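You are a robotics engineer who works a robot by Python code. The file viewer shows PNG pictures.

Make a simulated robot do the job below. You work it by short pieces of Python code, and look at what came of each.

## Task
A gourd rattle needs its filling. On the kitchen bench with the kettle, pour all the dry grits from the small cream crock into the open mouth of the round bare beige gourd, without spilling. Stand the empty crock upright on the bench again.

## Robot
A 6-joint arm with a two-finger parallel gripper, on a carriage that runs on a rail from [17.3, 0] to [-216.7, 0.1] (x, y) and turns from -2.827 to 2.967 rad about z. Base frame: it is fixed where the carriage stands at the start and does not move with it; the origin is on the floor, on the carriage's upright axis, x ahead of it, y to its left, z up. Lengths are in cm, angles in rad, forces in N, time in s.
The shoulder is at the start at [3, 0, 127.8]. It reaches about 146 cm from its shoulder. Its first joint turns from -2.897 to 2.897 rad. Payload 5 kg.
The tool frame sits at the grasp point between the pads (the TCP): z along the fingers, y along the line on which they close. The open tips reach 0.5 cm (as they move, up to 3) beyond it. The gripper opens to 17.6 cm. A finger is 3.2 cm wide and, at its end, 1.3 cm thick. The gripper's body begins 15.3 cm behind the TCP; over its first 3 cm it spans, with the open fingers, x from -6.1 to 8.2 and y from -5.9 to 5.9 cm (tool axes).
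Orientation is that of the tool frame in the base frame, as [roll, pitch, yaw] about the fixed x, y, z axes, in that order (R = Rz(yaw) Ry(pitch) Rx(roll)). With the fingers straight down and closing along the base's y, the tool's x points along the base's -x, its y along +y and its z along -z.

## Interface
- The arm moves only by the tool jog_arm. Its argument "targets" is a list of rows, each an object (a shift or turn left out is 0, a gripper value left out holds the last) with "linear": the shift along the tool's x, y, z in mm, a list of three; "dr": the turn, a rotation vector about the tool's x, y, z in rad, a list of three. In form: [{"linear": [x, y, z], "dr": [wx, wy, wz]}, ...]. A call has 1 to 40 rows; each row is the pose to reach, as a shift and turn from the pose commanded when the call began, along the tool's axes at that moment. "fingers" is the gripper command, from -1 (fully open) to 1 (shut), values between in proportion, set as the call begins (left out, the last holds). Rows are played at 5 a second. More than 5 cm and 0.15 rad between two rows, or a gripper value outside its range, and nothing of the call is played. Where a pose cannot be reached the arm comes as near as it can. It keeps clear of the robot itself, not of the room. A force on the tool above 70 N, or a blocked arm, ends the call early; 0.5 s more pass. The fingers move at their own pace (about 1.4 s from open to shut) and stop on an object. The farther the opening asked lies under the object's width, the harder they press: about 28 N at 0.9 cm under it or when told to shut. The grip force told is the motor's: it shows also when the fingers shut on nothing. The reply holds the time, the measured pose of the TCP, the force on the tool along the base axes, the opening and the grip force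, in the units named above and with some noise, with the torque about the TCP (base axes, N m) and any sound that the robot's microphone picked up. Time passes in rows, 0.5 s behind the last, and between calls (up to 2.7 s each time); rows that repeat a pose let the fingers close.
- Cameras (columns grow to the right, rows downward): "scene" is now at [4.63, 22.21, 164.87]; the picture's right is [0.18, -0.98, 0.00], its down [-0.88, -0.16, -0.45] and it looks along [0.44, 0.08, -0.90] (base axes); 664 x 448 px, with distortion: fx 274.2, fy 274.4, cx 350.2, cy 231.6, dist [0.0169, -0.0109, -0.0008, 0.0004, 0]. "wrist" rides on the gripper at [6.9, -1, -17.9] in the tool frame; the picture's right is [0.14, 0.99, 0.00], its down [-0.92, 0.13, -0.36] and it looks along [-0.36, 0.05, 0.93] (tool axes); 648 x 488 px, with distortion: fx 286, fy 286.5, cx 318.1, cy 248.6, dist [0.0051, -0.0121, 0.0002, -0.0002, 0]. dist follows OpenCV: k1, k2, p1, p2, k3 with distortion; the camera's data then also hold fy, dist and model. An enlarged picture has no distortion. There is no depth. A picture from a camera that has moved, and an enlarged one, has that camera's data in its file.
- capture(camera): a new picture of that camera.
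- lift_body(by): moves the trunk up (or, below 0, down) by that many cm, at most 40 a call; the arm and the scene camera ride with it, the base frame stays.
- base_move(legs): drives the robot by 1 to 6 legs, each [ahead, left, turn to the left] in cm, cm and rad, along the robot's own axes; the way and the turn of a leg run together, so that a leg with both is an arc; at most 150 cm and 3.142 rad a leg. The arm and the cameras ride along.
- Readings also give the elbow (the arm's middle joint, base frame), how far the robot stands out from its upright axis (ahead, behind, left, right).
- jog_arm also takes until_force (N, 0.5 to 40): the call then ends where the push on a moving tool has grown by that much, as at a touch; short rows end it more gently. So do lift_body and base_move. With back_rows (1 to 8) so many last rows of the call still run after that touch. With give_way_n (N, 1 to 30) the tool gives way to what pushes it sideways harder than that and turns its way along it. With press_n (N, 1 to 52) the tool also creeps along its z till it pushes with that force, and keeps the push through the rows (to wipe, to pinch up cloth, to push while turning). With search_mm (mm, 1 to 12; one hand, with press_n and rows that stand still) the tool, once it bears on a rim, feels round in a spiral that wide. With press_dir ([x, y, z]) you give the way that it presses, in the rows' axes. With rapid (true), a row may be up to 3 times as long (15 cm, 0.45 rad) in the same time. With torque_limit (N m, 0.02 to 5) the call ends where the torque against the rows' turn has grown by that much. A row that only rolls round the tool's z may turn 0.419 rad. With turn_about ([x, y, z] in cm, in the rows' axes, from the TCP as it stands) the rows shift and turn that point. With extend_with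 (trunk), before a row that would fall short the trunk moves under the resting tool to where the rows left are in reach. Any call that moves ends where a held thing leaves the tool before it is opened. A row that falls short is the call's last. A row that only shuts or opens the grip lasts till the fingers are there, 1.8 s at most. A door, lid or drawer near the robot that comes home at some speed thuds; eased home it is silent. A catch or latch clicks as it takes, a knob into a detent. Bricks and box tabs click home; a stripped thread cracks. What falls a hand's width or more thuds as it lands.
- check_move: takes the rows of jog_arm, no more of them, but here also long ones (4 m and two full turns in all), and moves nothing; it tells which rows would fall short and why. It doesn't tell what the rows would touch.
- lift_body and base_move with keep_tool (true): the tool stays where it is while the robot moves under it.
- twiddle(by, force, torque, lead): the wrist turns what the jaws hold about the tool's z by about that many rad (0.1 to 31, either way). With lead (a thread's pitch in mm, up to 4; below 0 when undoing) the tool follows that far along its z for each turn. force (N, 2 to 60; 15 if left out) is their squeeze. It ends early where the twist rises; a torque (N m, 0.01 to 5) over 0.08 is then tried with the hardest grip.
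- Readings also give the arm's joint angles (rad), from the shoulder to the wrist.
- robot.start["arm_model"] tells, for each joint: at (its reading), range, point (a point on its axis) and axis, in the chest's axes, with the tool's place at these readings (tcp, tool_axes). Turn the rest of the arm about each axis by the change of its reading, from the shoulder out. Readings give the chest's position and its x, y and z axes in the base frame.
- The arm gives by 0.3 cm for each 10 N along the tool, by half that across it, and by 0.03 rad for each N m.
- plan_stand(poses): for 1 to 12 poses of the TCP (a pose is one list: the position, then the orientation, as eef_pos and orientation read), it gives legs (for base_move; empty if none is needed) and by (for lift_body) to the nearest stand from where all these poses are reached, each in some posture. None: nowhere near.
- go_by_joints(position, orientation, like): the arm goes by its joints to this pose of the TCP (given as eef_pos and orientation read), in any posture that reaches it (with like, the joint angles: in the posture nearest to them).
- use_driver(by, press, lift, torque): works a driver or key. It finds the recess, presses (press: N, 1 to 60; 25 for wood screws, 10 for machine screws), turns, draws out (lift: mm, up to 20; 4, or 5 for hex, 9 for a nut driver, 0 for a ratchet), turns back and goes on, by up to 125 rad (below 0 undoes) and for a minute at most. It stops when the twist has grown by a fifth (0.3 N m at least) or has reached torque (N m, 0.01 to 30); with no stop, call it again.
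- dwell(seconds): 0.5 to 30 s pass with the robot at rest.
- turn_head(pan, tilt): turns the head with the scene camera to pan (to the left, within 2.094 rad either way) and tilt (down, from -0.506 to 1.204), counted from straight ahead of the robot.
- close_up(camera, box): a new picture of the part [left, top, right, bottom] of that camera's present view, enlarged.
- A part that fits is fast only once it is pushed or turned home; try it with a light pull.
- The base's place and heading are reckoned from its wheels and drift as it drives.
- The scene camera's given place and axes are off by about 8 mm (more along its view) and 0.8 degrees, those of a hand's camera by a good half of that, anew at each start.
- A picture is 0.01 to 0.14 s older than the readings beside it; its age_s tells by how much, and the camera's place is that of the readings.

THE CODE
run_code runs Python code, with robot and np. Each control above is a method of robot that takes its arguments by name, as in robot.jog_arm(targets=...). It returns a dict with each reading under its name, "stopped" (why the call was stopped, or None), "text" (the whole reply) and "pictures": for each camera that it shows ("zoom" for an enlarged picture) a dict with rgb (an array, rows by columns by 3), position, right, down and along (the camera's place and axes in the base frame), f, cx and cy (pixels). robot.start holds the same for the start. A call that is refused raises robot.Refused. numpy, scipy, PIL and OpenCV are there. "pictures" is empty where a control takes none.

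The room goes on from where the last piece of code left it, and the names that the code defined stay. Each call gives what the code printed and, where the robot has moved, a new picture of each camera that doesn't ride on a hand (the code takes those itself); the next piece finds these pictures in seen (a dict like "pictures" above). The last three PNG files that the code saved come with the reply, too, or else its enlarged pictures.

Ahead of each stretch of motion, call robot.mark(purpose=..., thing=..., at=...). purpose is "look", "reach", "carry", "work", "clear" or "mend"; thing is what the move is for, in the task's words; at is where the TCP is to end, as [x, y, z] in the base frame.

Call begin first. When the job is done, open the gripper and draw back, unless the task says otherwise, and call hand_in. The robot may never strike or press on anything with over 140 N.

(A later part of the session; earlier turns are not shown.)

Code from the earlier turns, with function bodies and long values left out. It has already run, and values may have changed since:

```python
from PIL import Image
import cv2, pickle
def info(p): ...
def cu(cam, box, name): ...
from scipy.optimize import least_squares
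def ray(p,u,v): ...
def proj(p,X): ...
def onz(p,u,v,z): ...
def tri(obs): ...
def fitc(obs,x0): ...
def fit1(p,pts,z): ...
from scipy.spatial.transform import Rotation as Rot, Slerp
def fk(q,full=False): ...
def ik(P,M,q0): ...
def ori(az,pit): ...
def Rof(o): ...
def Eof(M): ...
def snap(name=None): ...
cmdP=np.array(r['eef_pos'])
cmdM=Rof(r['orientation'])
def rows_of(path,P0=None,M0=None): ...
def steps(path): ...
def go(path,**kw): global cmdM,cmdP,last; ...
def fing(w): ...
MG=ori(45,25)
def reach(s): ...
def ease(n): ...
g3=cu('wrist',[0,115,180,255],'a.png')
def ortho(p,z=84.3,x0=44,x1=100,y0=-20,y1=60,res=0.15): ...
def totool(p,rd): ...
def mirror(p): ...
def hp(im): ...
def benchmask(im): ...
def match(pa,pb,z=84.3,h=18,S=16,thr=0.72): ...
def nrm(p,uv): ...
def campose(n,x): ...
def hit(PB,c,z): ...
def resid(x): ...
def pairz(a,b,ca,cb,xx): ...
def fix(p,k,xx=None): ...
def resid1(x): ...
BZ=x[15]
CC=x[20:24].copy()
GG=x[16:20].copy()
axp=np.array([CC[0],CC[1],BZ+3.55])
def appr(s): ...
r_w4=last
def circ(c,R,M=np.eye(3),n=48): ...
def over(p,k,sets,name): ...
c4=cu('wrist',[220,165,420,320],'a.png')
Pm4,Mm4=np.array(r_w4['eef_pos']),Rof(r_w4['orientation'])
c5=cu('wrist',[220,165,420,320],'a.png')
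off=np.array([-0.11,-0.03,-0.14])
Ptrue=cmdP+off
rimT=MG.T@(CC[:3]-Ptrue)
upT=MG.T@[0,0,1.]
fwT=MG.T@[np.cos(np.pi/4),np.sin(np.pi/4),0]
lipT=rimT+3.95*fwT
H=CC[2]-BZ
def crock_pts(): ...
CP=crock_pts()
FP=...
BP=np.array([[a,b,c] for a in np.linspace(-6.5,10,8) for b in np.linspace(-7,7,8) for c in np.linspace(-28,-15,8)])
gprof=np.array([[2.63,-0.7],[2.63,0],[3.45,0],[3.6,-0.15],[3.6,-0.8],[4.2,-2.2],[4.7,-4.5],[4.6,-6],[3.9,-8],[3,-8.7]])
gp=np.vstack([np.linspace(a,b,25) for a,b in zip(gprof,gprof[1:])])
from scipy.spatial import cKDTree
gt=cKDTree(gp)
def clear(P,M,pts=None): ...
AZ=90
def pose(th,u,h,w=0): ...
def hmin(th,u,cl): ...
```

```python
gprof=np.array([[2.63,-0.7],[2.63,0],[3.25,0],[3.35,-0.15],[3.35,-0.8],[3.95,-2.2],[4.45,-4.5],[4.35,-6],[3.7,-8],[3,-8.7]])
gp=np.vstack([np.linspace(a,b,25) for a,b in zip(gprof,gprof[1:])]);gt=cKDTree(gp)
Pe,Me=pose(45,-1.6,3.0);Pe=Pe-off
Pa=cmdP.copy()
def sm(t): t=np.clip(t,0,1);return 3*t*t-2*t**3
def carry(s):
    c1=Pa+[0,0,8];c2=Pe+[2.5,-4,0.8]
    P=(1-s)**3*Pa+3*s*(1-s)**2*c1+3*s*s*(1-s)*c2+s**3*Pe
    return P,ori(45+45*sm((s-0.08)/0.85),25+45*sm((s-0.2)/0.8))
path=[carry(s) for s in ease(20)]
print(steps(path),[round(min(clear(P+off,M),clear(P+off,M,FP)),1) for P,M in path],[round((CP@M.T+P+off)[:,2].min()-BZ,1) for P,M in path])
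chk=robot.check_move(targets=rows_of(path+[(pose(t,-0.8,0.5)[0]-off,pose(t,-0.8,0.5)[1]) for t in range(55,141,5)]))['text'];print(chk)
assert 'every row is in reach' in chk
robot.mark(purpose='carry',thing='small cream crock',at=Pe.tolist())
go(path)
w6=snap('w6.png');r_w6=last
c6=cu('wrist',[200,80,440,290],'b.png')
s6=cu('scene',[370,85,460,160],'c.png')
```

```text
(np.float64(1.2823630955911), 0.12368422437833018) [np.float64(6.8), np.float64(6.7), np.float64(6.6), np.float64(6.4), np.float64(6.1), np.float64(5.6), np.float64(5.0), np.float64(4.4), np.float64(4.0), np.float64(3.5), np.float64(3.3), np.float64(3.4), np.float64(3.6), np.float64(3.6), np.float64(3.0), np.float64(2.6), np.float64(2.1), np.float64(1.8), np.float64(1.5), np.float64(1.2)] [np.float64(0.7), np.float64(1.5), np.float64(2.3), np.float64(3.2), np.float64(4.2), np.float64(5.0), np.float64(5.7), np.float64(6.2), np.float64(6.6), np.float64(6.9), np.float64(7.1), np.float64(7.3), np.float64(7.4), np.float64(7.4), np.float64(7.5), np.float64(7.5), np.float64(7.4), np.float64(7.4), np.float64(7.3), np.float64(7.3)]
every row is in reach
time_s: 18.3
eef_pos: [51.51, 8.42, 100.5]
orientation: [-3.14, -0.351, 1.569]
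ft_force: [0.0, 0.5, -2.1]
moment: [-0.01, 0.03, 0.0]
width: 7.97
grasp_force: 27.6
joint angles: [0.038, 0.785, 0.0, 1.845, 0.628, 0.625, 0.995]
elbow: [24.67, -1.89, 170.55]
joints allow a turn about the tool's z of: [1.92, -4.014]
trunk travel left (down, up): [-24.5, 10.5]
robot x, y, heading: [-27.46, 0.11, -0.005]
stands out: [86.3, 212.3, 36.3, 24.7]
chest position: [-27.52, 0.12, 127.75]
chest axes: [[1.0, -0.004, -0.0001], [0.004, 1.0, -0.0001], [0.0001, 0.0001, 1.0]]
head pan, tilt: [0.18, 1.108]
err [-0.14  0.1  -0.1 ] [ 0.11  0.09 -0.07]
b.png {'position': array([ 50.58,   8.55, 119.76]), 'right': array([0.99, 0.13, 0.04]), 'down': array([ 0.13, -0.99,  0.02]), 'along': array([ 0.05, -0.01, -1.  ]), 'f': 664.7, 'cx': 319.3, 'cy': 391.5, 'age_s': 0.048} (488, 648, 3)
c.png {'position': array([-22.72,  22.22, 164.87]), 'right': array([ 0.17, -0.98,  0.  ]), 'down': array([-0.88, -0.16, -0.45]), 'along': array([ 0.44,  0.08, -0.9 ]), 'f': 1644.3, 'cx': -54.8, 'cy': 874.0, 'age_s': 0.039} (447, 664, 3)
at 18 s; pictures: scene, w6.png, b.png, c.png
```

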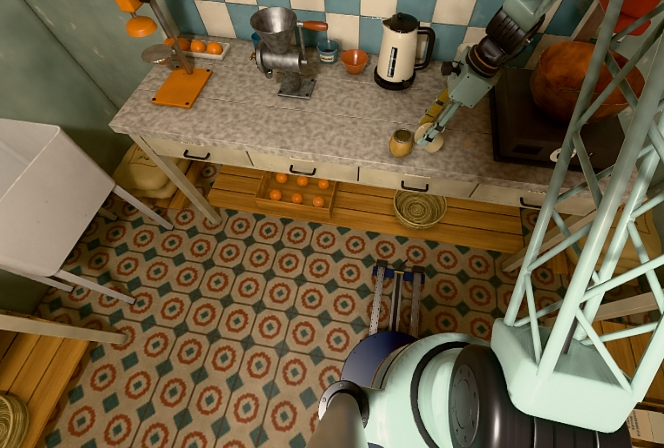

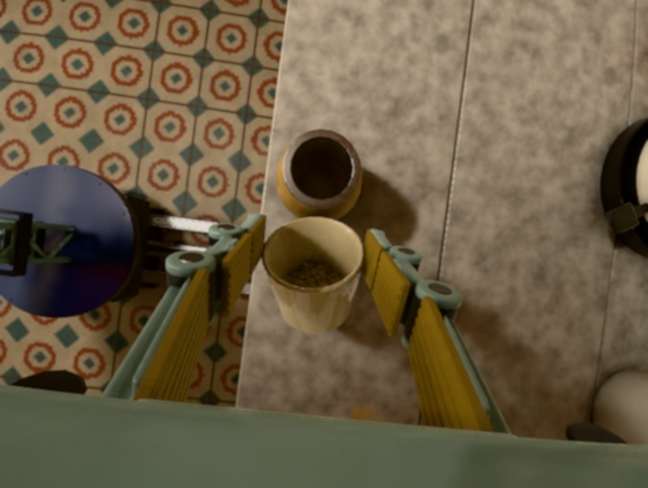

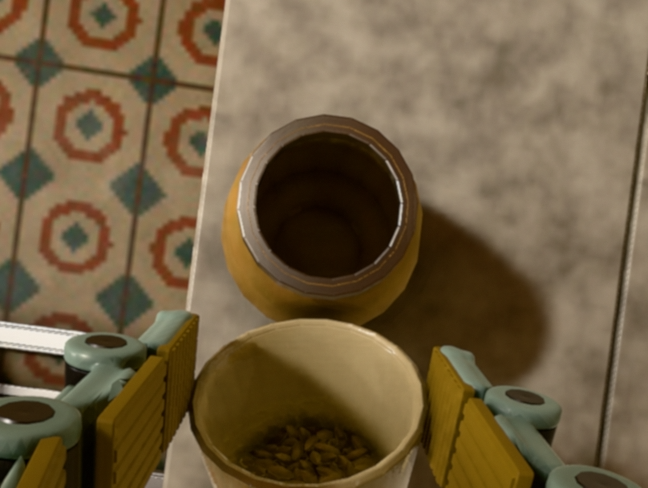

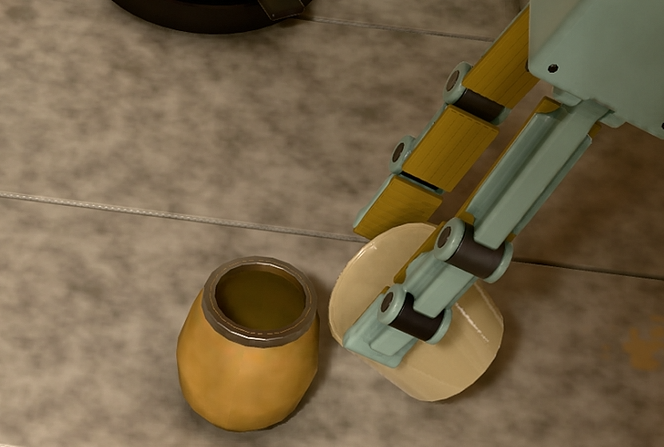

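```python
c7=cu('wrist',[215,195,415,345],'a.png')
s7=cu('scene',[400,105,460,155],'b.png')
over(s6,'s',[(CP[::23]@Rof(r_w6['orientation']).T+r_w6['eef_pos'],(0,255,0)),(circ(GG[:3],GG[3]),(255,0,0))],'c.png')
```

```text
a.png {'position': array([ 50.58,   8.55, 119.76]), 'right': array([0.99, 0.13, 0.04]), 'down': array([ 0.13, -0.99,  0.02]), 'along': array([ 0.05, -0.01, -1.  ]), 'f': 927.2, 'cx': 333.8, 'cy': 174.5, 'age_s': 0.048} (488, 648, 3)
b.png {'position': array([-22.72,  22.22, 164.87]), 'right': array([ 0.17, -0.98,  0.  ]), 'down': array([-0.88, -0.16, -0.45]), 'along': array([ 0.44,  0.08, -0.9 ]), 'f': 2462.1, 'cx': -381.7, 'cy': 1130.8, 'age_s': 0.039} (447, 664, 3)
at 18 s; pictures: a.png, b.png, c.png
```

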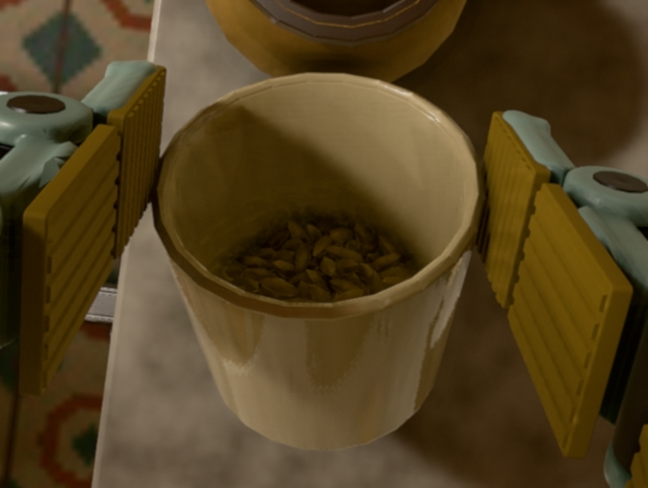

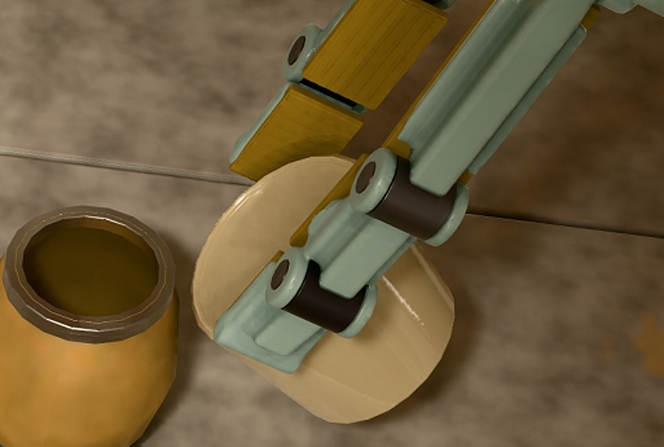

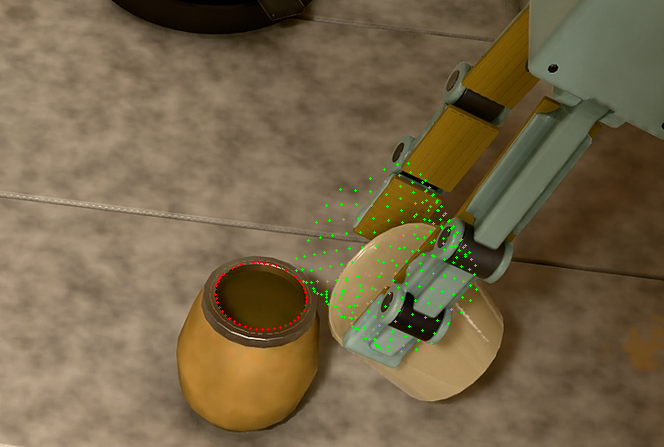

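```python
def fitpose(obs,x0):
    def res(y):
        M=Rot.from_rotvec([y[3],y[4],0]).as_matrix();o=[]
        for p,k,pts,d,R in obs:
            q=fix(p,k);S=proj(q,circ(y[:3]-M[:,2]*d,R,M,720))
            sc_=np.linalg.norm(q['position']-y[:3])/q['f']
            o+=[np.linalg.norm(S-np.array(pt),axis=1).min()*sc_ for pt in pts]
        return o
    s=least_squares(res,x0,diff_step=None,x_scale=[1,1,1,.2,.2],jac='3-point');return s.x,np.round(s.fun,2)
rim7=[(153,195),(162,155),(187,121),(235,89),(305,72),(375,78),(437,108),(475,155),(485,195),(478,235),(450,275),(400,303),(335,317),(270,312),(215,293),(170,252)]
foot7=[(240,420),(275,442),(325,449),(375,440),(410,417)]
rims7=[(192,290),(200,252),(222,215),(255,180),(295,160),(335,154),(200,325)]
foots7=[(454,320),(440,365),(410,398),(370,418),(335,422)]
y,e=fitpose([(c7,'w',rim7,0.1,3.97),(c7,'w',foot7,H-0.2,3.25),(s7,'s',rims7,0.1,3.97),(s7,'s',foots7,H-0.2,3.25)],[51.5,9,99,-0.6,0])
P6,M6=np.array(r_w6['eef_pos']),Rof(r_w6['orientation'])
Mc=Rot.from_rotvec([y[3],y[4],0]).as_matrix()
print(y[:3],np.degrees(y[3:]),e);print('rim in tool',M6.T@(y[:3]-P6),'axis',M6.T@Mc[:,2],'was',rimT,upT)
sets=[(circ(y[:3],3.97,Mc),(0,255,0)),(circ(y[:3]-Mc[:,2]*(H-.2),3.25,Mc),(0,255,0)),(np.array([[a,s_*4,c] for a in np.linspace(-1.6,1.6,8) for c in(-1.2,2.85) for s_ in(1,-1)])@M6.T+P6,(255,0,0))]
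over(c7,'w',sets,'a.png');over(s7,'s',sets,'b.png')
```

```text
[51.5   8.61 98.52] [-44.28  -7.86] [0.05 0.03 0.01 0.03 0.06 0.06 0.01 0.05 0.04 0.02 0.08 0.03 0.01 0.02 0.03 0.01 0.06 0.11 0.1  0.16 0.17 0.13 0.2  0.2  0.24 0.09 0.01 0.08 0.01 0.18 0.2
 0.14 0.19]
rim in tool [-0.5  -0.01  1.92] axis [ 0.9  -0.13 -0.42] was [ 3.36  0.   -0.76] [ 0.91  0.   -0.42]
at 18 s; pictures: a.png, b.png
```

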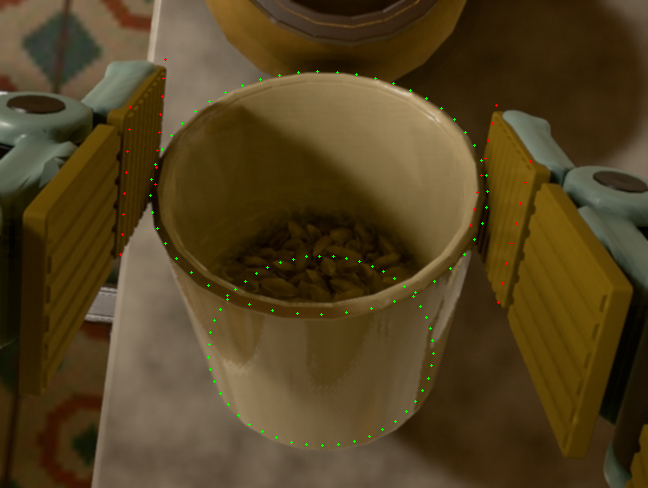

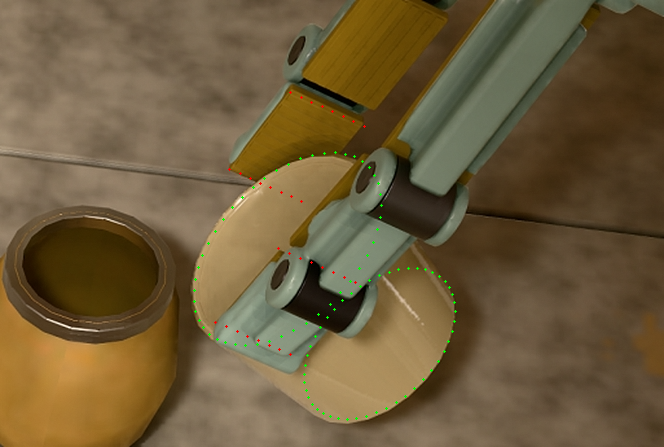

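```python
rimS=M6.T@(y[:3]-P6);axS=M6.T@Mc[:,2]
def align(a,b):
    v=np.cross(a,b);return Rot.from_rotvec(v/np.linalg.norm(v)*np.arccos(np.clip(a@b,-1,1))).as_matrix()
Mset=ori(50,25);Mset=align(Mset@axS,np.array([0,0,1.]))@Mset
spot=np.array([61.0,1.5,CC[2]+1.0])
Ra=cmdP+off+cmdM@rimS;Ma=cmdM.copy()
sl=Slerp([0,1],Rot.from_matrix([Ma,Mset]))
def back(s):
    c=Ra+[2.5,-6,-0.3]
    R=(1-s)**2*Ra+2*s*(1-s)*c+s*s*spot;M=sl(s).as_matrix()
    return R-M@rimS-off,M
path=[back(s) for s in ease(16)]
CPs=(CP-rimT)@align(upT,axS).T+rimS
print(steps(path),[round(float(min(clear(P+off,M,CPs),clear(P+off,M,FP))),1) for P,M in path],[round(float((CPs@M.T+P+off)[:,2].min()-BZ),1) for P,M in path])
robot.mark(purpose='mend',thing='small cream crock',at=path[-1][0].tolist())
go(path)
r8=last;c8=cu('wrist',[215,195,415,345],'a.png');s8=cu('scene',[380,95,480,165],'b.png')
```

```text
(np.float64(0.9578208986545823), 0.08362121570054475) [1.2, 1.6, 2.1, 2.7, 3.3, 3.9, 4.5, 4.6, 4.7, 5.0, 5.3, 5.8, 6.2, 6.4, 6.6, 6.8] [3.3, 3.2, 3.1, 2.9, 2.7, 2.5, 2.3, 2.1, 1.9, 1.8, 1.6, 1.4, 1.3, 1.2, 1.1, 1.0]
time_s: 22.7
eef_pos: [60.14, 0.18, 97.33]
orientation: [-2.858, -1.109, 0.619]
ft_force: [-1.2, 0.2, -1.8]
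moment: [-0.05, 0.06, 0.02]
width: 7.97
grasp_force: 27.9
joint angles: [0.342, 1.037, 0.0, 1.93, 1.778, 1.084, 0.33]
elbow: [30.37, -19.49, 156.86]
joints allow a turn about the tool's z of: [2.618, -3.316]
trunk travel left (down, up): [-24.5, 10.5]
robot x, y, heading: [-27.46, 0.11, -0.005]
stands out: [93.7, 212.3, 36.3, 30.3]
chest position: [-27.51, 0.1, 127.75]
chest axes: [[1.0, -0.004, -0.0001], [0.004, 1.0, 0.0], [0.0001, 0.0, 1.0]]
head pan, tilt: [0.18, 1.108]
err [-0.12 -0.08  0.08] [-0.17  0.08  0.13]
a.png {'position': array([ 52.33, -10.28, 111.17]), 'right': array([ 0.8, -0.6, -0. ]), 'down': array([-0.43, -0.58, -0.69]), 'along': array([ 0.41,  0.55, -0.73]), 'f': 927.2, 'cx': 333.8, 'cy': 174.5, 'age_s': 0.047} (488, 648, 3)
b.png {'position': array([-22.71,  22.23, 164.87]), 'right': array([ 0.17, -0.98,  0.  ]), 'down': array([-0.88, -0.16, -0.45]), 'along': array([ 0.44,  0.08, -0.9 ]), 'f': 1760.9, 'cx': -177.8, 'cy': 872.0, 'age_s': 0.038} (447, 664, 3)
at 23 s; pictures: scene, a.png, b.png
```

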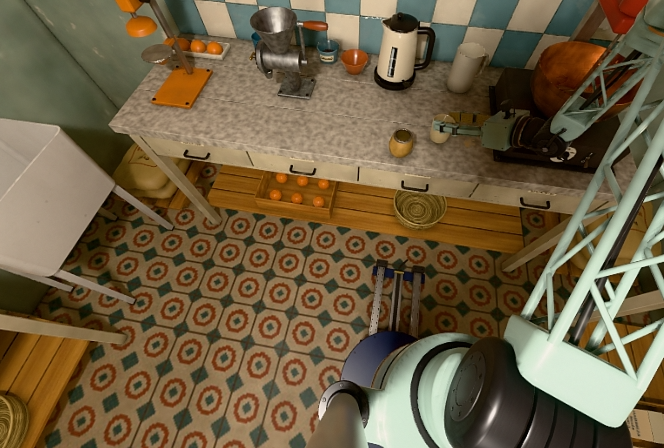

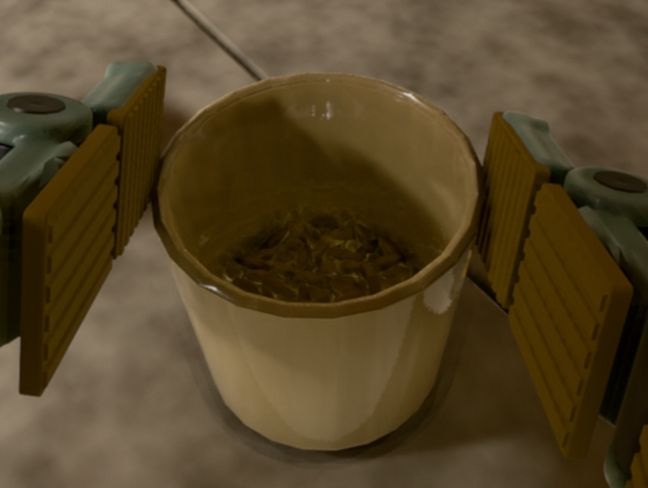

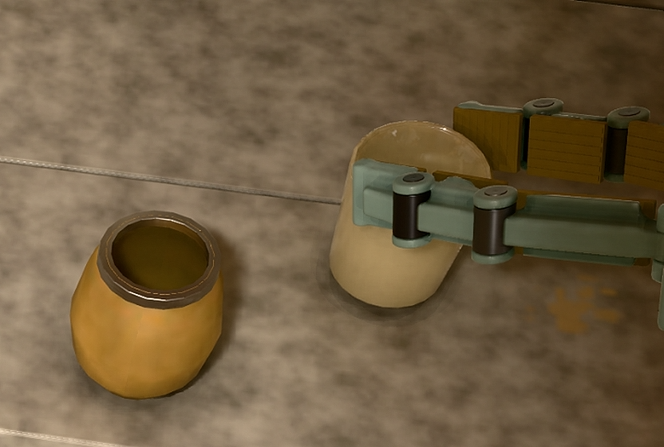

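```python
Pa=cmdP.copy()
path=[(Pa-[0,0,d],cmdM) for d in (0.4,0.7,0.9,1.1,1.25,1.4,1.55)]
robot.mark(purpose='mend',thing='small cream crock',at=(Pa-[0,0,1.2]).tolist())
go(path,until_force=2.5)
r9=last;c9=cu('wrist',[215,195,415,345],'a.png');s9=cu('scene',[380,95,480,165],'b.png')
```

```text
time_s: 24.2
eef_pos: [60.2, 0.28, 96.3]
orientation: [-2.852, -1.107, 0.61]
ft_force: [0.0, -0.1, -0.5]
moment: [0.05, 0.08, 0.0]
width: 7.97
grasp_force: 28.4
joint angles: [0.34, 1.051, 0.0, 1.923, 1.784, 1.086, 0.325]
elbow: [30.74, -19.69, 156.0]
joints allow a turn about the tool's z of: [2.618, -3.316]
trunk travel left (down, up): [-24.5, 10.5]
robot x, y, heading: [-27.46, 0.11, -0.005]
stands out: [93.8, 212.3, 36.3, 30.2]
chest position: [-27.52, 0.1, 127.75]
chest axes: [[1.0, -0.0041, 0.0], [0.0041, 1.0, 0.0], [0.0, 0.0, 1.0]]
head pan, tilt: [0.18, 1.108]
stopped in row 5: the force on the tool changed by as much as was asked; the commanded pose now lies on the row's line, as far along as the tool got
err [0. 0. 0.] [0. 0. 0.]
a.png {'position': array([ 52.38, -10.23, 110.11]), 'right': array([ 0.8, -0.6, -0. ]), 'down': array([-0.44, -0.58, -0.69]), 'along': array([ 0.41,  0.55, -0.73]), 'f': 927.2, 'cx': 333.8, 'cy': 174.5, 'age_s': 0.044} (488, 648, 3)
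b.png {'position': array([-22.72,  22.23, 164.87]), 'right': array([ 0.17, -0.98,  0.  ]), 'down': array([-0.88, -0.16, -0.45]), 'along': array([ 0.44,  0.08, -0.9 ]), 'f': 1760.9, 'cx': -177.8, 'cy': 872.0, 'age_s': 0.034} (447, 664, 3)
at 24 s; pictures: scene, a.png, b.png
```

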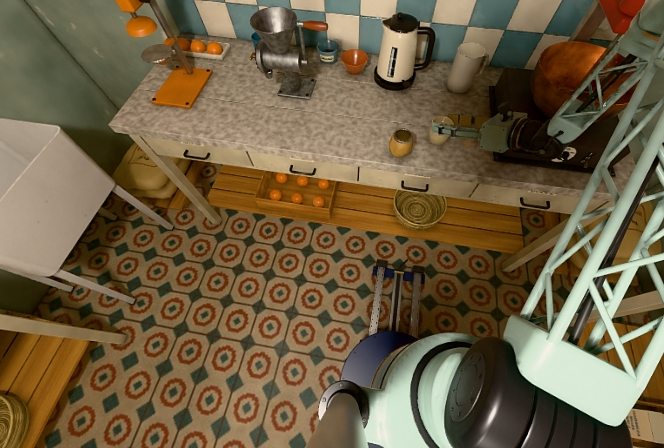

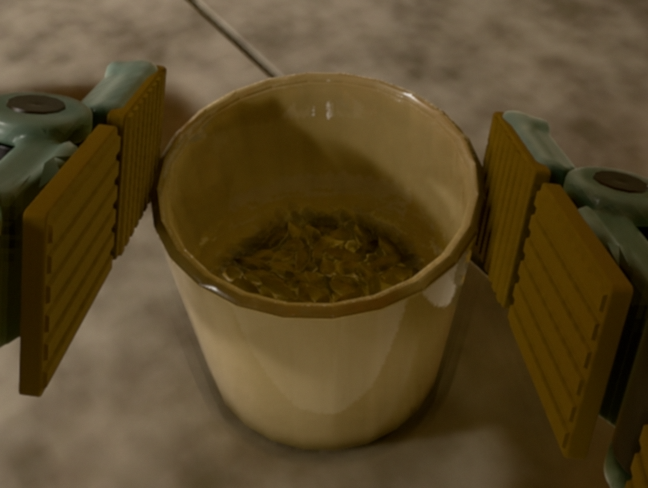

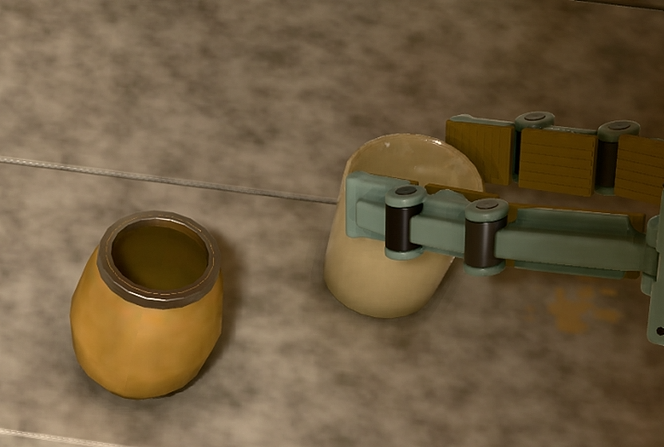

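```python
cmdM=Mset.copy();cmdP=Pa-[0,0,1.0]
Cn=np.array(r9['eef_pos'])+Mset@rimS;print(Cn)
Cn=np.array([spot[0]*0.5+Cn[0]*0.5,spot[1]*0.5+Cn[1]*0.5,CC[2]])
MG=ori(50,25);axp=np.array([Cn[0],Cn[1],BZ+3.45]);PG=axp-0.7*MG[:,2]-off
Pa=cmdP.copy();sl=Slerp([0,1],Rot.from_matrix([cmdM,MG]))
path=[(Pa,cmdM)]*3+[(Pa+(PG-Pa)*s,sl(min(1,1.3*s)).as_matrix()) for s in ease(8)]
print([round(float(clear(P+off,M,FP*[1,1.3,1])),1) for P,M in path])
robot.mark(purpose='mend',thing='small cream crock',at=PG.tolist())
go(path,fingers=fing(10.5))
r10=last;c10=cu('wrist',[220,165,420,320],'a.png')
over(c10,'w',[(circ(Cn,CC[3]),(255,0,0)),(circ([*Cn[:2],BZ],3.2),(0,255,0))],'a.png')
s10=cu('scene',[380,95,480,165],'b.png')
```

```text
[61.05  1.55 95.03]
[5.0, 5.0, 5.0, 4.8, 4.6, 4.5, 4.3, 4.2, 4.0, 3.9, 3.8]
time_s: 27.4
eef_pos: [60.7, 1.11, 91.76]
orientation: [-3.141, -1.133, 0.868]
ft_force: [0.0, 0.3, 0.8]
moment: [0.0, 0.01, -0.02]
width: 10.47
grasp_force: 0.1
joint angles: [0.318, 1.117, 0.0, 1.932, 1.911, 1.101, 0.096]
elbow: [32.74, -19.09, 152.33]
joints allow a turn about the tool's z of: [2.793, -2.967]
trunk travel left (down, up): [-24.5, 10.5]
robot x, y, heading: [-27.46, 0.11, -0.005]
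stands out: [95.0, 212.3, 36.3, 28.2]
chest position: [-27.54, 0.1, 127.75]
chest axes: [[1.0, -0.0041, 0.0001], [0.0041, 1.0, 0.0], [-0.0001, 0.0, 1.0]]
head pan, tilt: [0.18, 1.108]
err [-0.03  0.04  0.1 ] [-0.05  0.07 -0.24]
a.png {'position': array([ 51.27,  -8.38, 105.44]), 'right': array([ 0.79, -0.6 ,  0.13]), 'down': array([-0.37, -0.63, -0.68]), 'along': array([ 0.49,  0.49, -0.72]), 'f': 901.7, 'cx': 317.9, 'cy': 262.9, 'age_s': 0.034} (488, 648, 3)
b.png {'position': array([-22.74,  22.23, 164.87]), 'right': array([ 0.17, -0.98,  0.  ]), 'down': array([-0.88, -0.16, -0.45]), 'along': array([ 0.44,  0.08, -0.9 ]), 'f': 1760.9, 'cx': -177.8, 'cy': 872.0, 'age_s': 0.024} (447, 664, 3)
at 27 s; pictures: scene, a.png, b.png
```

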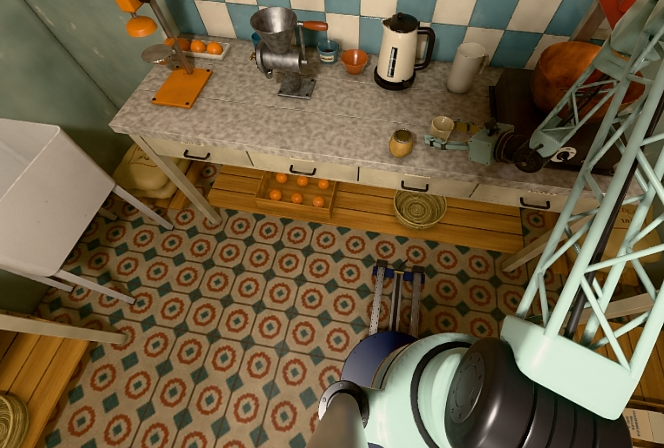

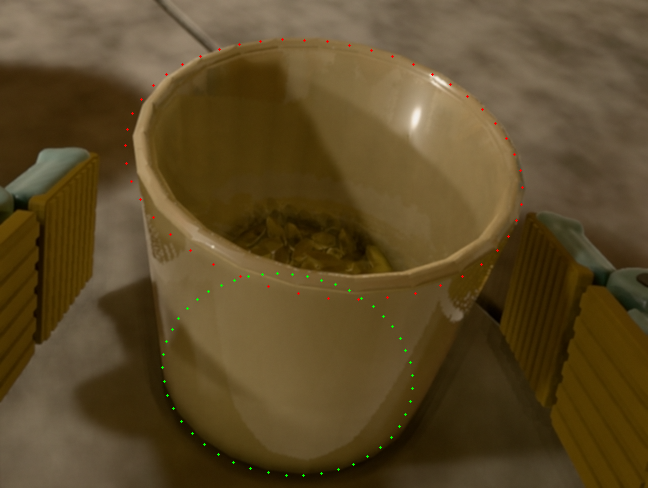

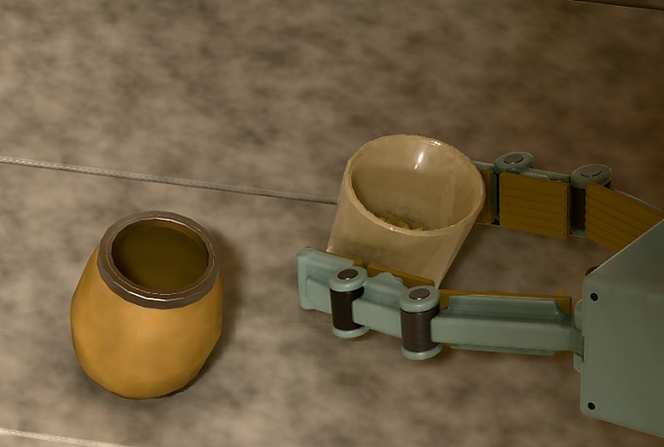

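```python
robot.mark(purpose='mend',thing='small cream crock',at=cmdP.tolist())
go([(cmdP+cmdM@[0,0.05,0]-[0,0,0.1],cmdM)]*5,fingers=1.0)
r11=last;c11=cu('wrist',[220,165,420,320],'a.png');PGc=cmdP.copy()
Pa=cmdP.copy()
robot.mark(purpose='carry',thing='small cream crock',at=(Pa+[0,0,3]).tolist())
go([(Pa+[0,0,3*s],cmdM) for s in sm(np.arange(1,8)/7)])
r12=last;c12=cu('wrist',[220,165,420,320],'b.png')
s12=cu('scene',[380,95,480,165],'c.png')
```

```text
time_s: 29.1
eef_pos: [60.67, 1.0, 91.49]
orientation: [3.141, -1.133, 0.868]
ft_force: [0.0, 0.9, 0.3]
mean force: [0.06, 0.3, 0.25]
moment: [0.02, 0.02, -0.02]
width: 7.47
grasp_force: 27.5
joint angles: [0.319, 1.119, 0.0, 1.932, 1.911, 1.101, 0.094]
elbow: [32.93, -19.05, 151.97]
joints allow a turn about the tool's z of: [2.793, -2.967]
trunk travel left (down, up): [-24.5, 10.5]
robot x, y, heading: [-27.46, 0.11, -0.005]
stands out: [94.0, 212.3, 36.3, 28.2]
chest position: [-27.53, 0.1, 127.75]
chest axes: [[1.0, -0.0041, 0.0], [0.0041, 1.0, 0.0], [0.0, 0.0, 1.0]]
head pan, tilt: [0.18, 1.108]
err [-0.1  -0.04 -0.07] [-0.07  0.04 -0.3 ]
a.png {'position': array([ 51.21,  -8.34, 105.33]), 'right': array([ 0.79, -0.6 ,  0.12]), 'down': array([-0.37, -0.63, -0.68]), 'along': array([ 0.49,  0.5 , -0.72]), 'f': 901.7, 'cx': 317.9, 'cy': 262.9, 'age_s': 0.027} (488, 648, 3)
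time_s: 30.8
eef_pos: [60.67, 0.88, 94.52]
orientation: [-3.14, -1.132, 0.867]
ft_force: [0.9, 0.4, -1.7]
moment: [-0.02, 0.02, -0.04]
width: 7.47
grasp_force: 28.1
joint angles: [0.319, 1.072, 0.0, 1.951, 1.895, 1.089, 0.126]
elbow: [31.62, -18.75, 154.91]
joints allow a turn about the tool's z of: [2.793, -3.142]
trunk travel left (down, up): [-24.5, 10.5]
robot x, y, heading: [-27.46, 0.11, -0.005]
stands out: [94.1, 212.3, 36.3, 28.4]
chest position: [-27.53, 0.1, 127.75]
chest axes: [[1.0, -0.0041, 0.0], [0.0041, 1.0, 0.0], [0.0, 0.0, 1.0]]
head pan, tilt: [0.18, 1.108]
err [-0.1  -0.16 -0.04] [-0.08  0.12 -0.24]
b.png {'position': array([ 51.38,  -8.42, 108.39]), 'right': array([ 0.79, -0.6 ,  0.12]), 'down': array([-0.37, -0.63, -0.68]), 'along': array([ 0.49,  0.49, -0.72]), 'f': 901.7, 'cx': 317.9, 'cy': 262.9, 'age_s': 0.031} (488, 648, 3)
c.png {'position': array([-22.73,  22.23, 164.87]), 'right': array([ 0.17, -0.98,  0.  ]), 'down': array([-0.88, -0.16, -0.45]), 'along': array([ 0.44,  0.08, -0.9 ]), 'f': 1760.9, 'cx': -177.8, 'cy': 872.0, 'age_s': 0.021} (447, 664, 3)
at 31 s; pictures: scene, a.png, b.png, c.png
```

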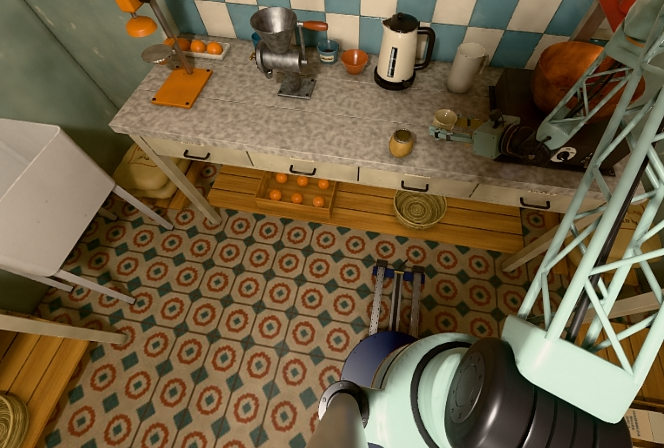

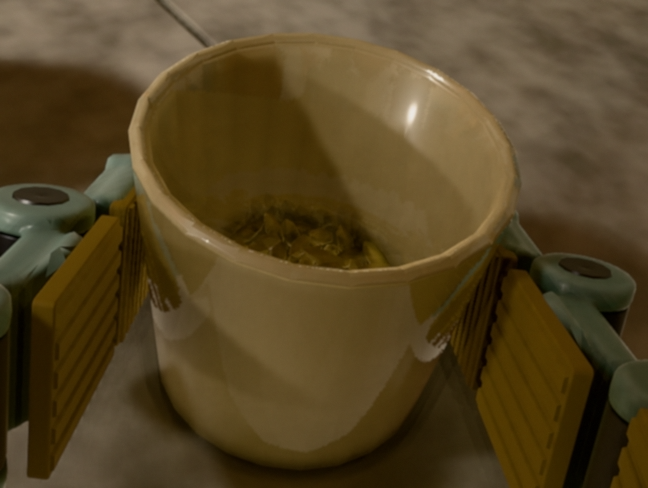

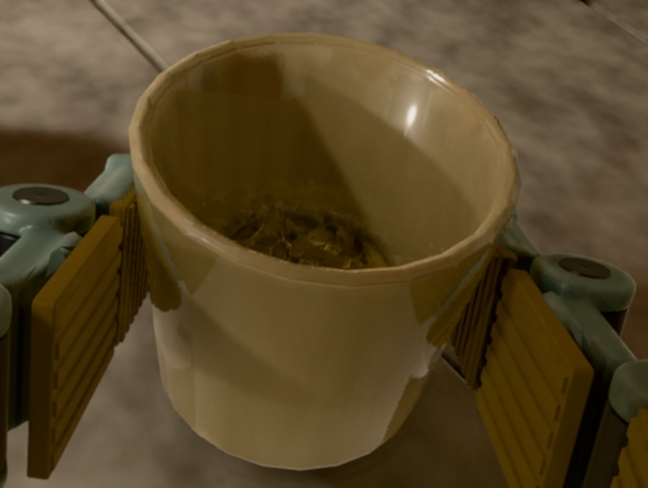

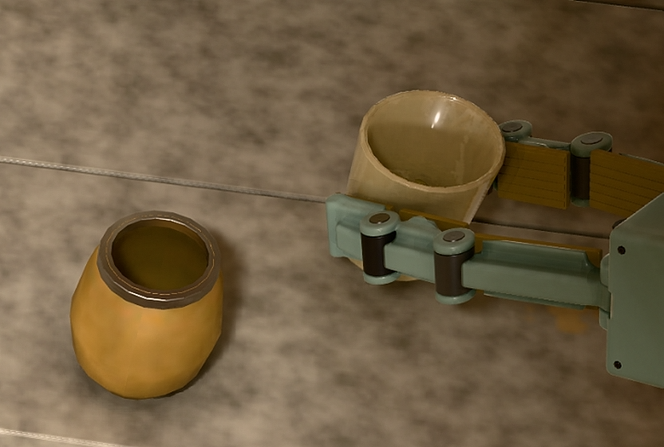

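```python
off=np.array([-0.1,-0.05,-0.05])
Pe,Me=pose(45,-1.6,3.0);Pe=Pe-off
Pa=cmdP.copy()
def carry(s):
    c1=Pa+[-0.5,0,4];c2=Pe+[2.0,-4,0.5]
    P=(1-s)**3*Pa+3*s*(1-s)**2*c1+3*s*s*(1-s)*c2+s**3*Pe
    return P,ori(50+40*s,25+45*s**1.3)
path=[carry(s) for s in ease(16)]
print(steps(path),[round(float(min(clear(P+off,M),clear(P+off,M,FP))),1) for P,M in path])
robot.mark(purpose='carry',thing='small cream crock',at=Pe.tolist())
go(path)
r13=last;w13=snap()
c13=cu('wrist',[200,110,440,320],'a.png')
s13=cu('scene',[380,100,450,160],'c.png')
def sets_for(rd):
    P,M=np.array(rd['eef_pos']),Rof(rd['orientation']);Mc=M@np.stack([fwT,np.cross(upT,fwT),upT],1)
    return [(circ(P+M@rimT,3.97,Mc),(0,255,0)),(circ(P+M@(rimT-upT*(H-.2)),3.25,Mc),(0,255,0)),(circ(GG[:3],GG[3]),(255,0,0))]
over(c13,'w',sets_for(r13),'a.png');over(s13,'s',sets_for(r13),'c.png')
```

```text
(np.float64(1.220803562916965), 0.08599970665755304) [6.0, 6.0, 5.9, 5.7, 5.4, 4.9, 4.5, 4.2, 4.1, 4.1, 3.9, 3.1, 2.5, 2.0, 1.5, 1.2]
time_s: 34.4
eef_pos: [51.58, 8.22, 100.46]
orientation: [-3.139, -0.351, 1.568]
ft_force: [0.7, -0.7, -1.5]
moment: [0.02, 0.05, 0.01]
width: 7.47
grasp_force: 27.4
joint angles: [0.038, 0.785, 0.0, 1.843, 0.627, 0.627, 0.997]
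elbow: [24.49, -2.06, 170.54]
joints allow a turn about the tool's z of: [1.92, -4.014]
trunk travel left (down, up): [-24.5, 10.5]
robot x, y, heading: [-27.46, 0.11, -0.005]
stands out: [86.3, 212.3, 36.3, 24.7]
chest position: [-27.51, 0.1, 127.75]
chest axes: [[1.0, -0.0041, -0.0001], [0.0041, 1.0, 0.0], [0.0001, 0.0, 1.0]]
head pan, tilt: [0.18, 1.108]
err [-0.06 -0.12 -0.05] [ 0.11  0.14 -0.11]
a.png {'position': array([ 50.59,   8.53, 119.64]), 'right': array([0.99, 0.13, 0.04]), 'down': array([ 0.13, -0.99,  0.02]), 'along': array([ 0.05, -0.02, -1.  ]), 'f': 665.2, 'cx': 319.3, 'cy': 321.8, 'age_s': 0.045} (488, 648, 3)
c.png {'position': array([-22.73,  22.24, 164.87]), 'right': array([ 0.17, -0.98,  0.  ]), 'down': array([-0.88, -0.16, -0.45]), 'along': array([ 0.44,  0.08, -0.9 ]), 'f': 2054.7, 'cx': -152.0, 'cy': 980.7, 'age_s': 0.036} (447, 664, 3)
at 35 s; pictures: scene, a.png, c.png
```

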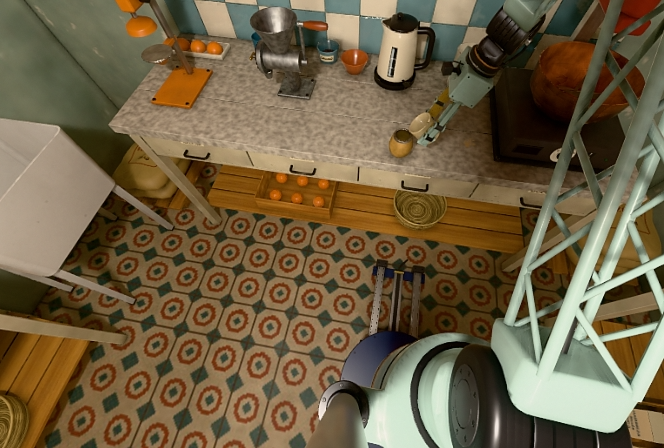

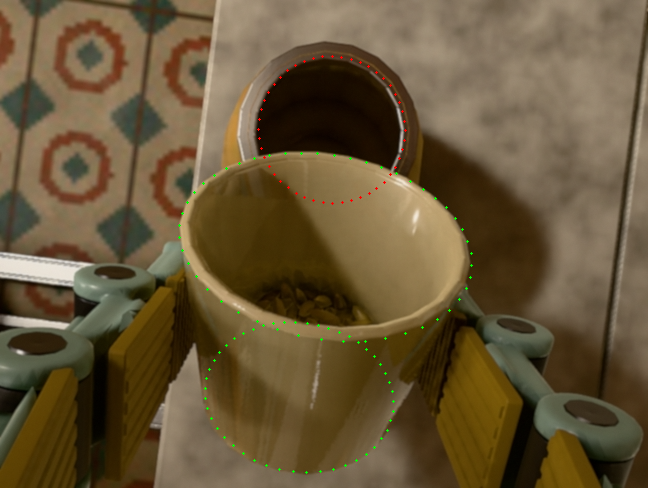

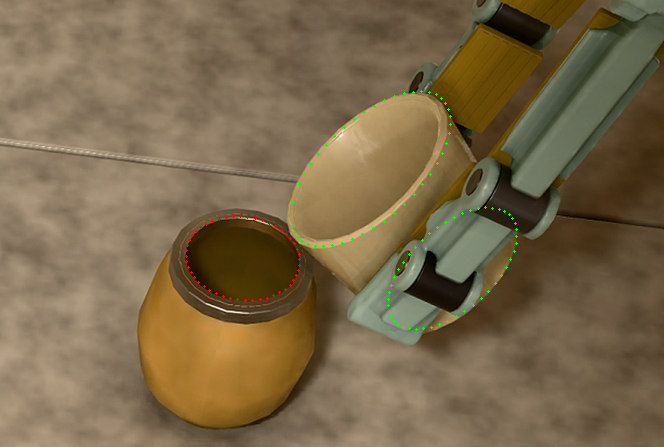

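```python
GG[0]-=0.06;GG[1]+=0.03
U=-0.85
TH=np.arange(45,146,5);HH=np.array([max(hmin(t,U,0.33),-0.1) for t in TH]);print(np.c_[TH,HH].T)
def pp(th):
    k=1-sm((th-45)/25)
    P,M=pose(th,U+(-1.6-U)*k,np.interp(th,TH,HH)+(3.0-HH[0])*k);return P-off,M
th=45
def tilt(to,n,hold=0,easing=True):
    global th
    ss=ease(n) if easing else np.arange(1,n+1)/n
    path=[pp(th+(to-th)*s) for s in ss];path+=[path[-1]]*hold
    print('clear',min(clear(P+off,M) for P,M in path).round(2))
    robot.mark(purpose='work',thing='dry grits into the gourd',at=path[-1][0].tolist())
    global last,cmdP,cmdM
    last=robot.jog_arm(targets=rows_of(path));cmdP,cmdM=path[-1][0].copy(),path[-1][1].copy();th=to
    print([l for l in last['text'].split('\n') if not l.startswith(('elbow','joint','trunk','robot','stands','chest','head'))])
    print('err',np.array(last['eef_pos'])-cmdP)
    a=robot.close_up(camera='wrist',box=[220,120,420,300])['pictures']['zoom'];Image.fromarray(gam(a['rgb'])).save('a.png')
    b=robot.close_up(camera='scene',box=[375,105,445,165])['pictures']['zoom'];Image.fromarray(gam(b['rgb'])).save('b.png')
    over(a,'w',sets_for(last),'c.png')
    log.append((th,last,a,b))
def gam(im,g=0.7): return (255*(im/255.)**g).astype(np.uint8)
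log=[]
tilt(72,14)
```

```text
[[ 45.    50.    55.    60.    65.    70.    75.    80.    85.    90.    95.   100.   105.   110.   115.   120.   125.   130.   135.   140.   145.  ]
 [  2.52   2.16   1.84   1.56   1.28   1.04   0.84   0.6    0.4    0.24   0.08  -0.08  -0.1   -0.1   -0.1   -0.1   -0.1   -0.1   -0.1   -0.1   -0.1 ]]
clear 0.34
['time_s: 37.8', 'eef_pos: [51.56, 10.27, 101.0]', 'orientation: [3.139, 0.122, 1.568]', 'ft_force: [0.1, 0.3, -1.9]', 'moment: [-0.04, 0.03, 0.02]', 'width: 7.47', 'grasp_force: 27.7']
err [-0.02  0.11  0.05]
at 38 s; pictures: scene, a.png, b.png, c.png
```

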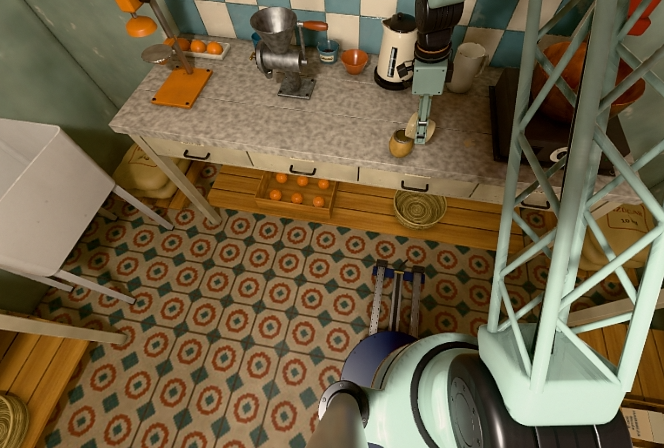

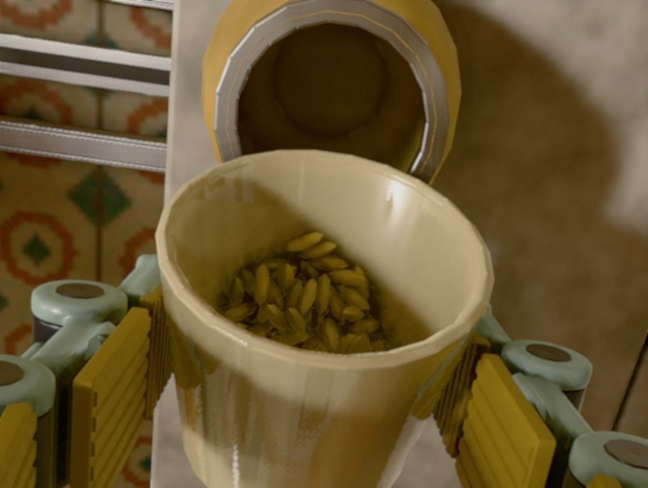

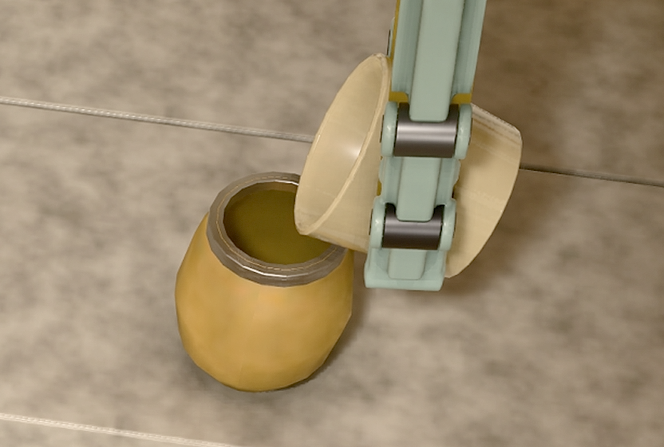

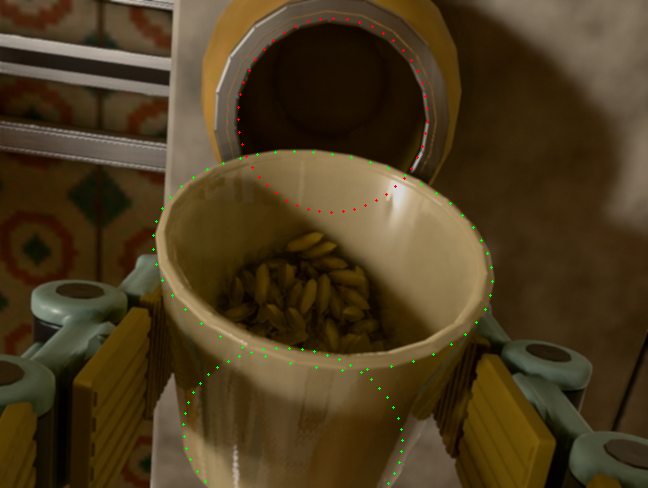

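```python
tilt(88,14)
```

```text
clear 0.34
['time_s: 41.4', 'eef_pos: [51.44, 11.15, 101.38]', 'orientation: [3.141, 0.398, 1.564]', 'ft_force: [0.6, 0.0, -3.0]', 'moment: [-0.04, -0.02, 0.01]', 'width: 7.47', 'grasp_force: 27.8']
err [-0.14 -0.13 -0.06]
at 42 s; pictures: scene, a.png, b.png, c.png
```

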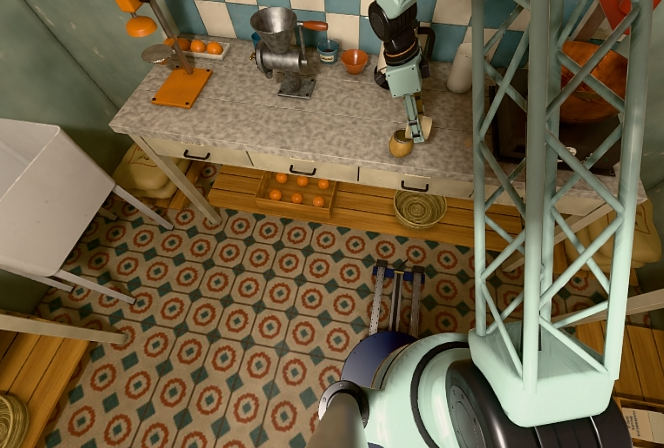

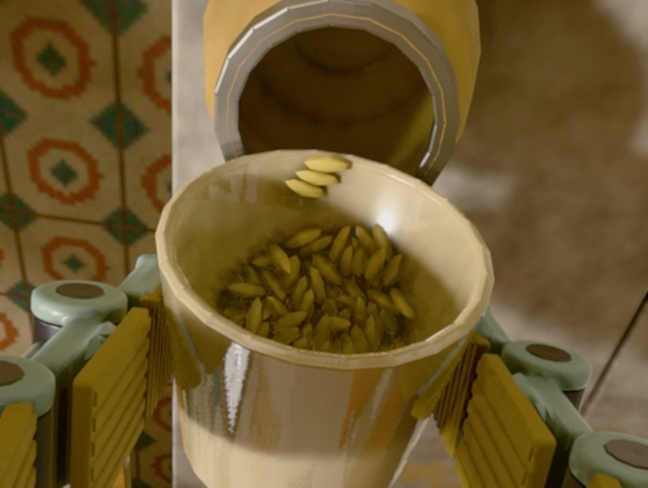

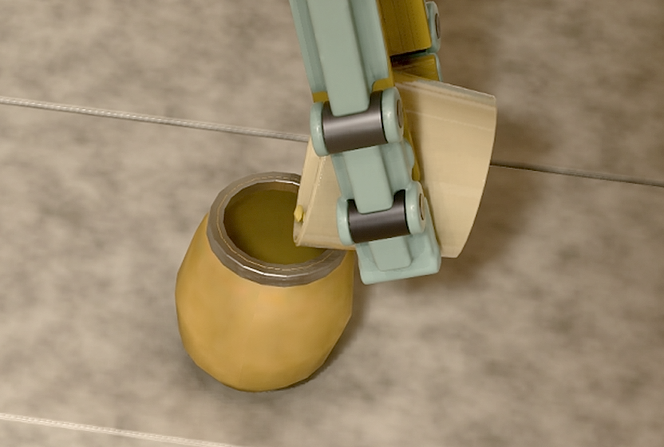

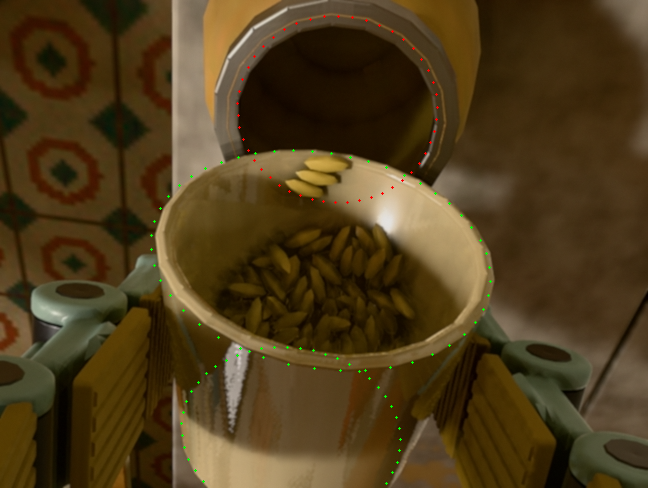

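```python
w14=snap();g14=cu('wrist',[270,105,375,200],'a.png');Image.fromarray(gam(g14['rgb'])).save('a.png')
sg14=cu('scene',[385,120,435,160],'b.png');Image.fromarray(gam(sg14['rgb'])).save('b.png')
def edgefit(p,k,R0,arc,sign=1,span=0.3,name=None):
    q=fix(p,k);g=cv2.GaussianBlur(np.log(p['rgb'].astype(np.float32).mean(2)+5),(0,0),1.0);pts=[]
    for t in np.radians(arc):
        rr=np.linspace(R0-span,R0+span,61);uv=proj(q,GG[:3]+np.outer(rr,[np.cos(t),np.sin(t),0])).astype(np.float32)
        v=cv2.remap(g,uv[None,:,0],uv[None,:,1],cv2.INTER_LINEAR)[0];pts.append(uv[np.argmax(sign*np.gradient(v))])
    return np.array(pts)
e6=edgefit(c6,'w',2.63,np.arange(0,360,15),span=0.25)
e72=edgefit(log[0][2],'w',2.6,np.arange(0,181,12),span=0.3)
e88=edgefit(g14,'w',2.55,np.arange(0,181,12),span=0.35)
for p,e in((c6,e6),(log[0][2],e72),(g14,e88)):
    for z in (96.3,96.52,96.8): print(z,fit1(fix(p,'w'),e,z)[0],end=' ')
    print(fit1(fix(p,'w'),e,96.5)[1].std().round(3))
im=gam(g14['rgb'])
for u,v in e88: cv2.circle(im,(int(u),int(v)),2,(255,0,0),-1)
Image.fromarray(im).save('a.png')
```

```text
a.png {'position': array([ 50.56,  24.55, 115.2 ]), 'right': array([ 0.99,  0.12, -0.05]), 'down': array([ 0.12, -0.71,  0.7 ]), 'along': array([ 0.05, -0.7 , -0.72]), 'f': 1470.9, 'cx': 301.3, 'cy': 737.2, 'age_s': 0.047} (488, 648, 3)
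b.png {'position': array([-22.72,  22.22, 164.87]), 'right': array([ 0.17, -0.98, -0.  ]), 'down': array([-0.88, -0.16, -0.45]), 'along': array([ 0.44,  0.08, -0.9 ]), 'f': 3077.6, 'cx': -336.6, 'cy': 1247.4, 'age_s': 0.037} (447, 664, 3)
96.3 [51.36 15.5   2.63] 96.52 [51.35 15.44  2.61] 96.8 [51.34 15.36  2.58] 0.014
96.3 [51.47 15.45  2.63] 96.52 [51.46 15.5   2.61] 96.8 [51.45 15.55  2.58] 0.012
96.3 [51.55 15.14  2.73] 96.52 [51.54 15.26  2.7 ] 96.8 [51.53 15.4   2.66] 0.069
at 42 s; pictures: b.png, a.png
```

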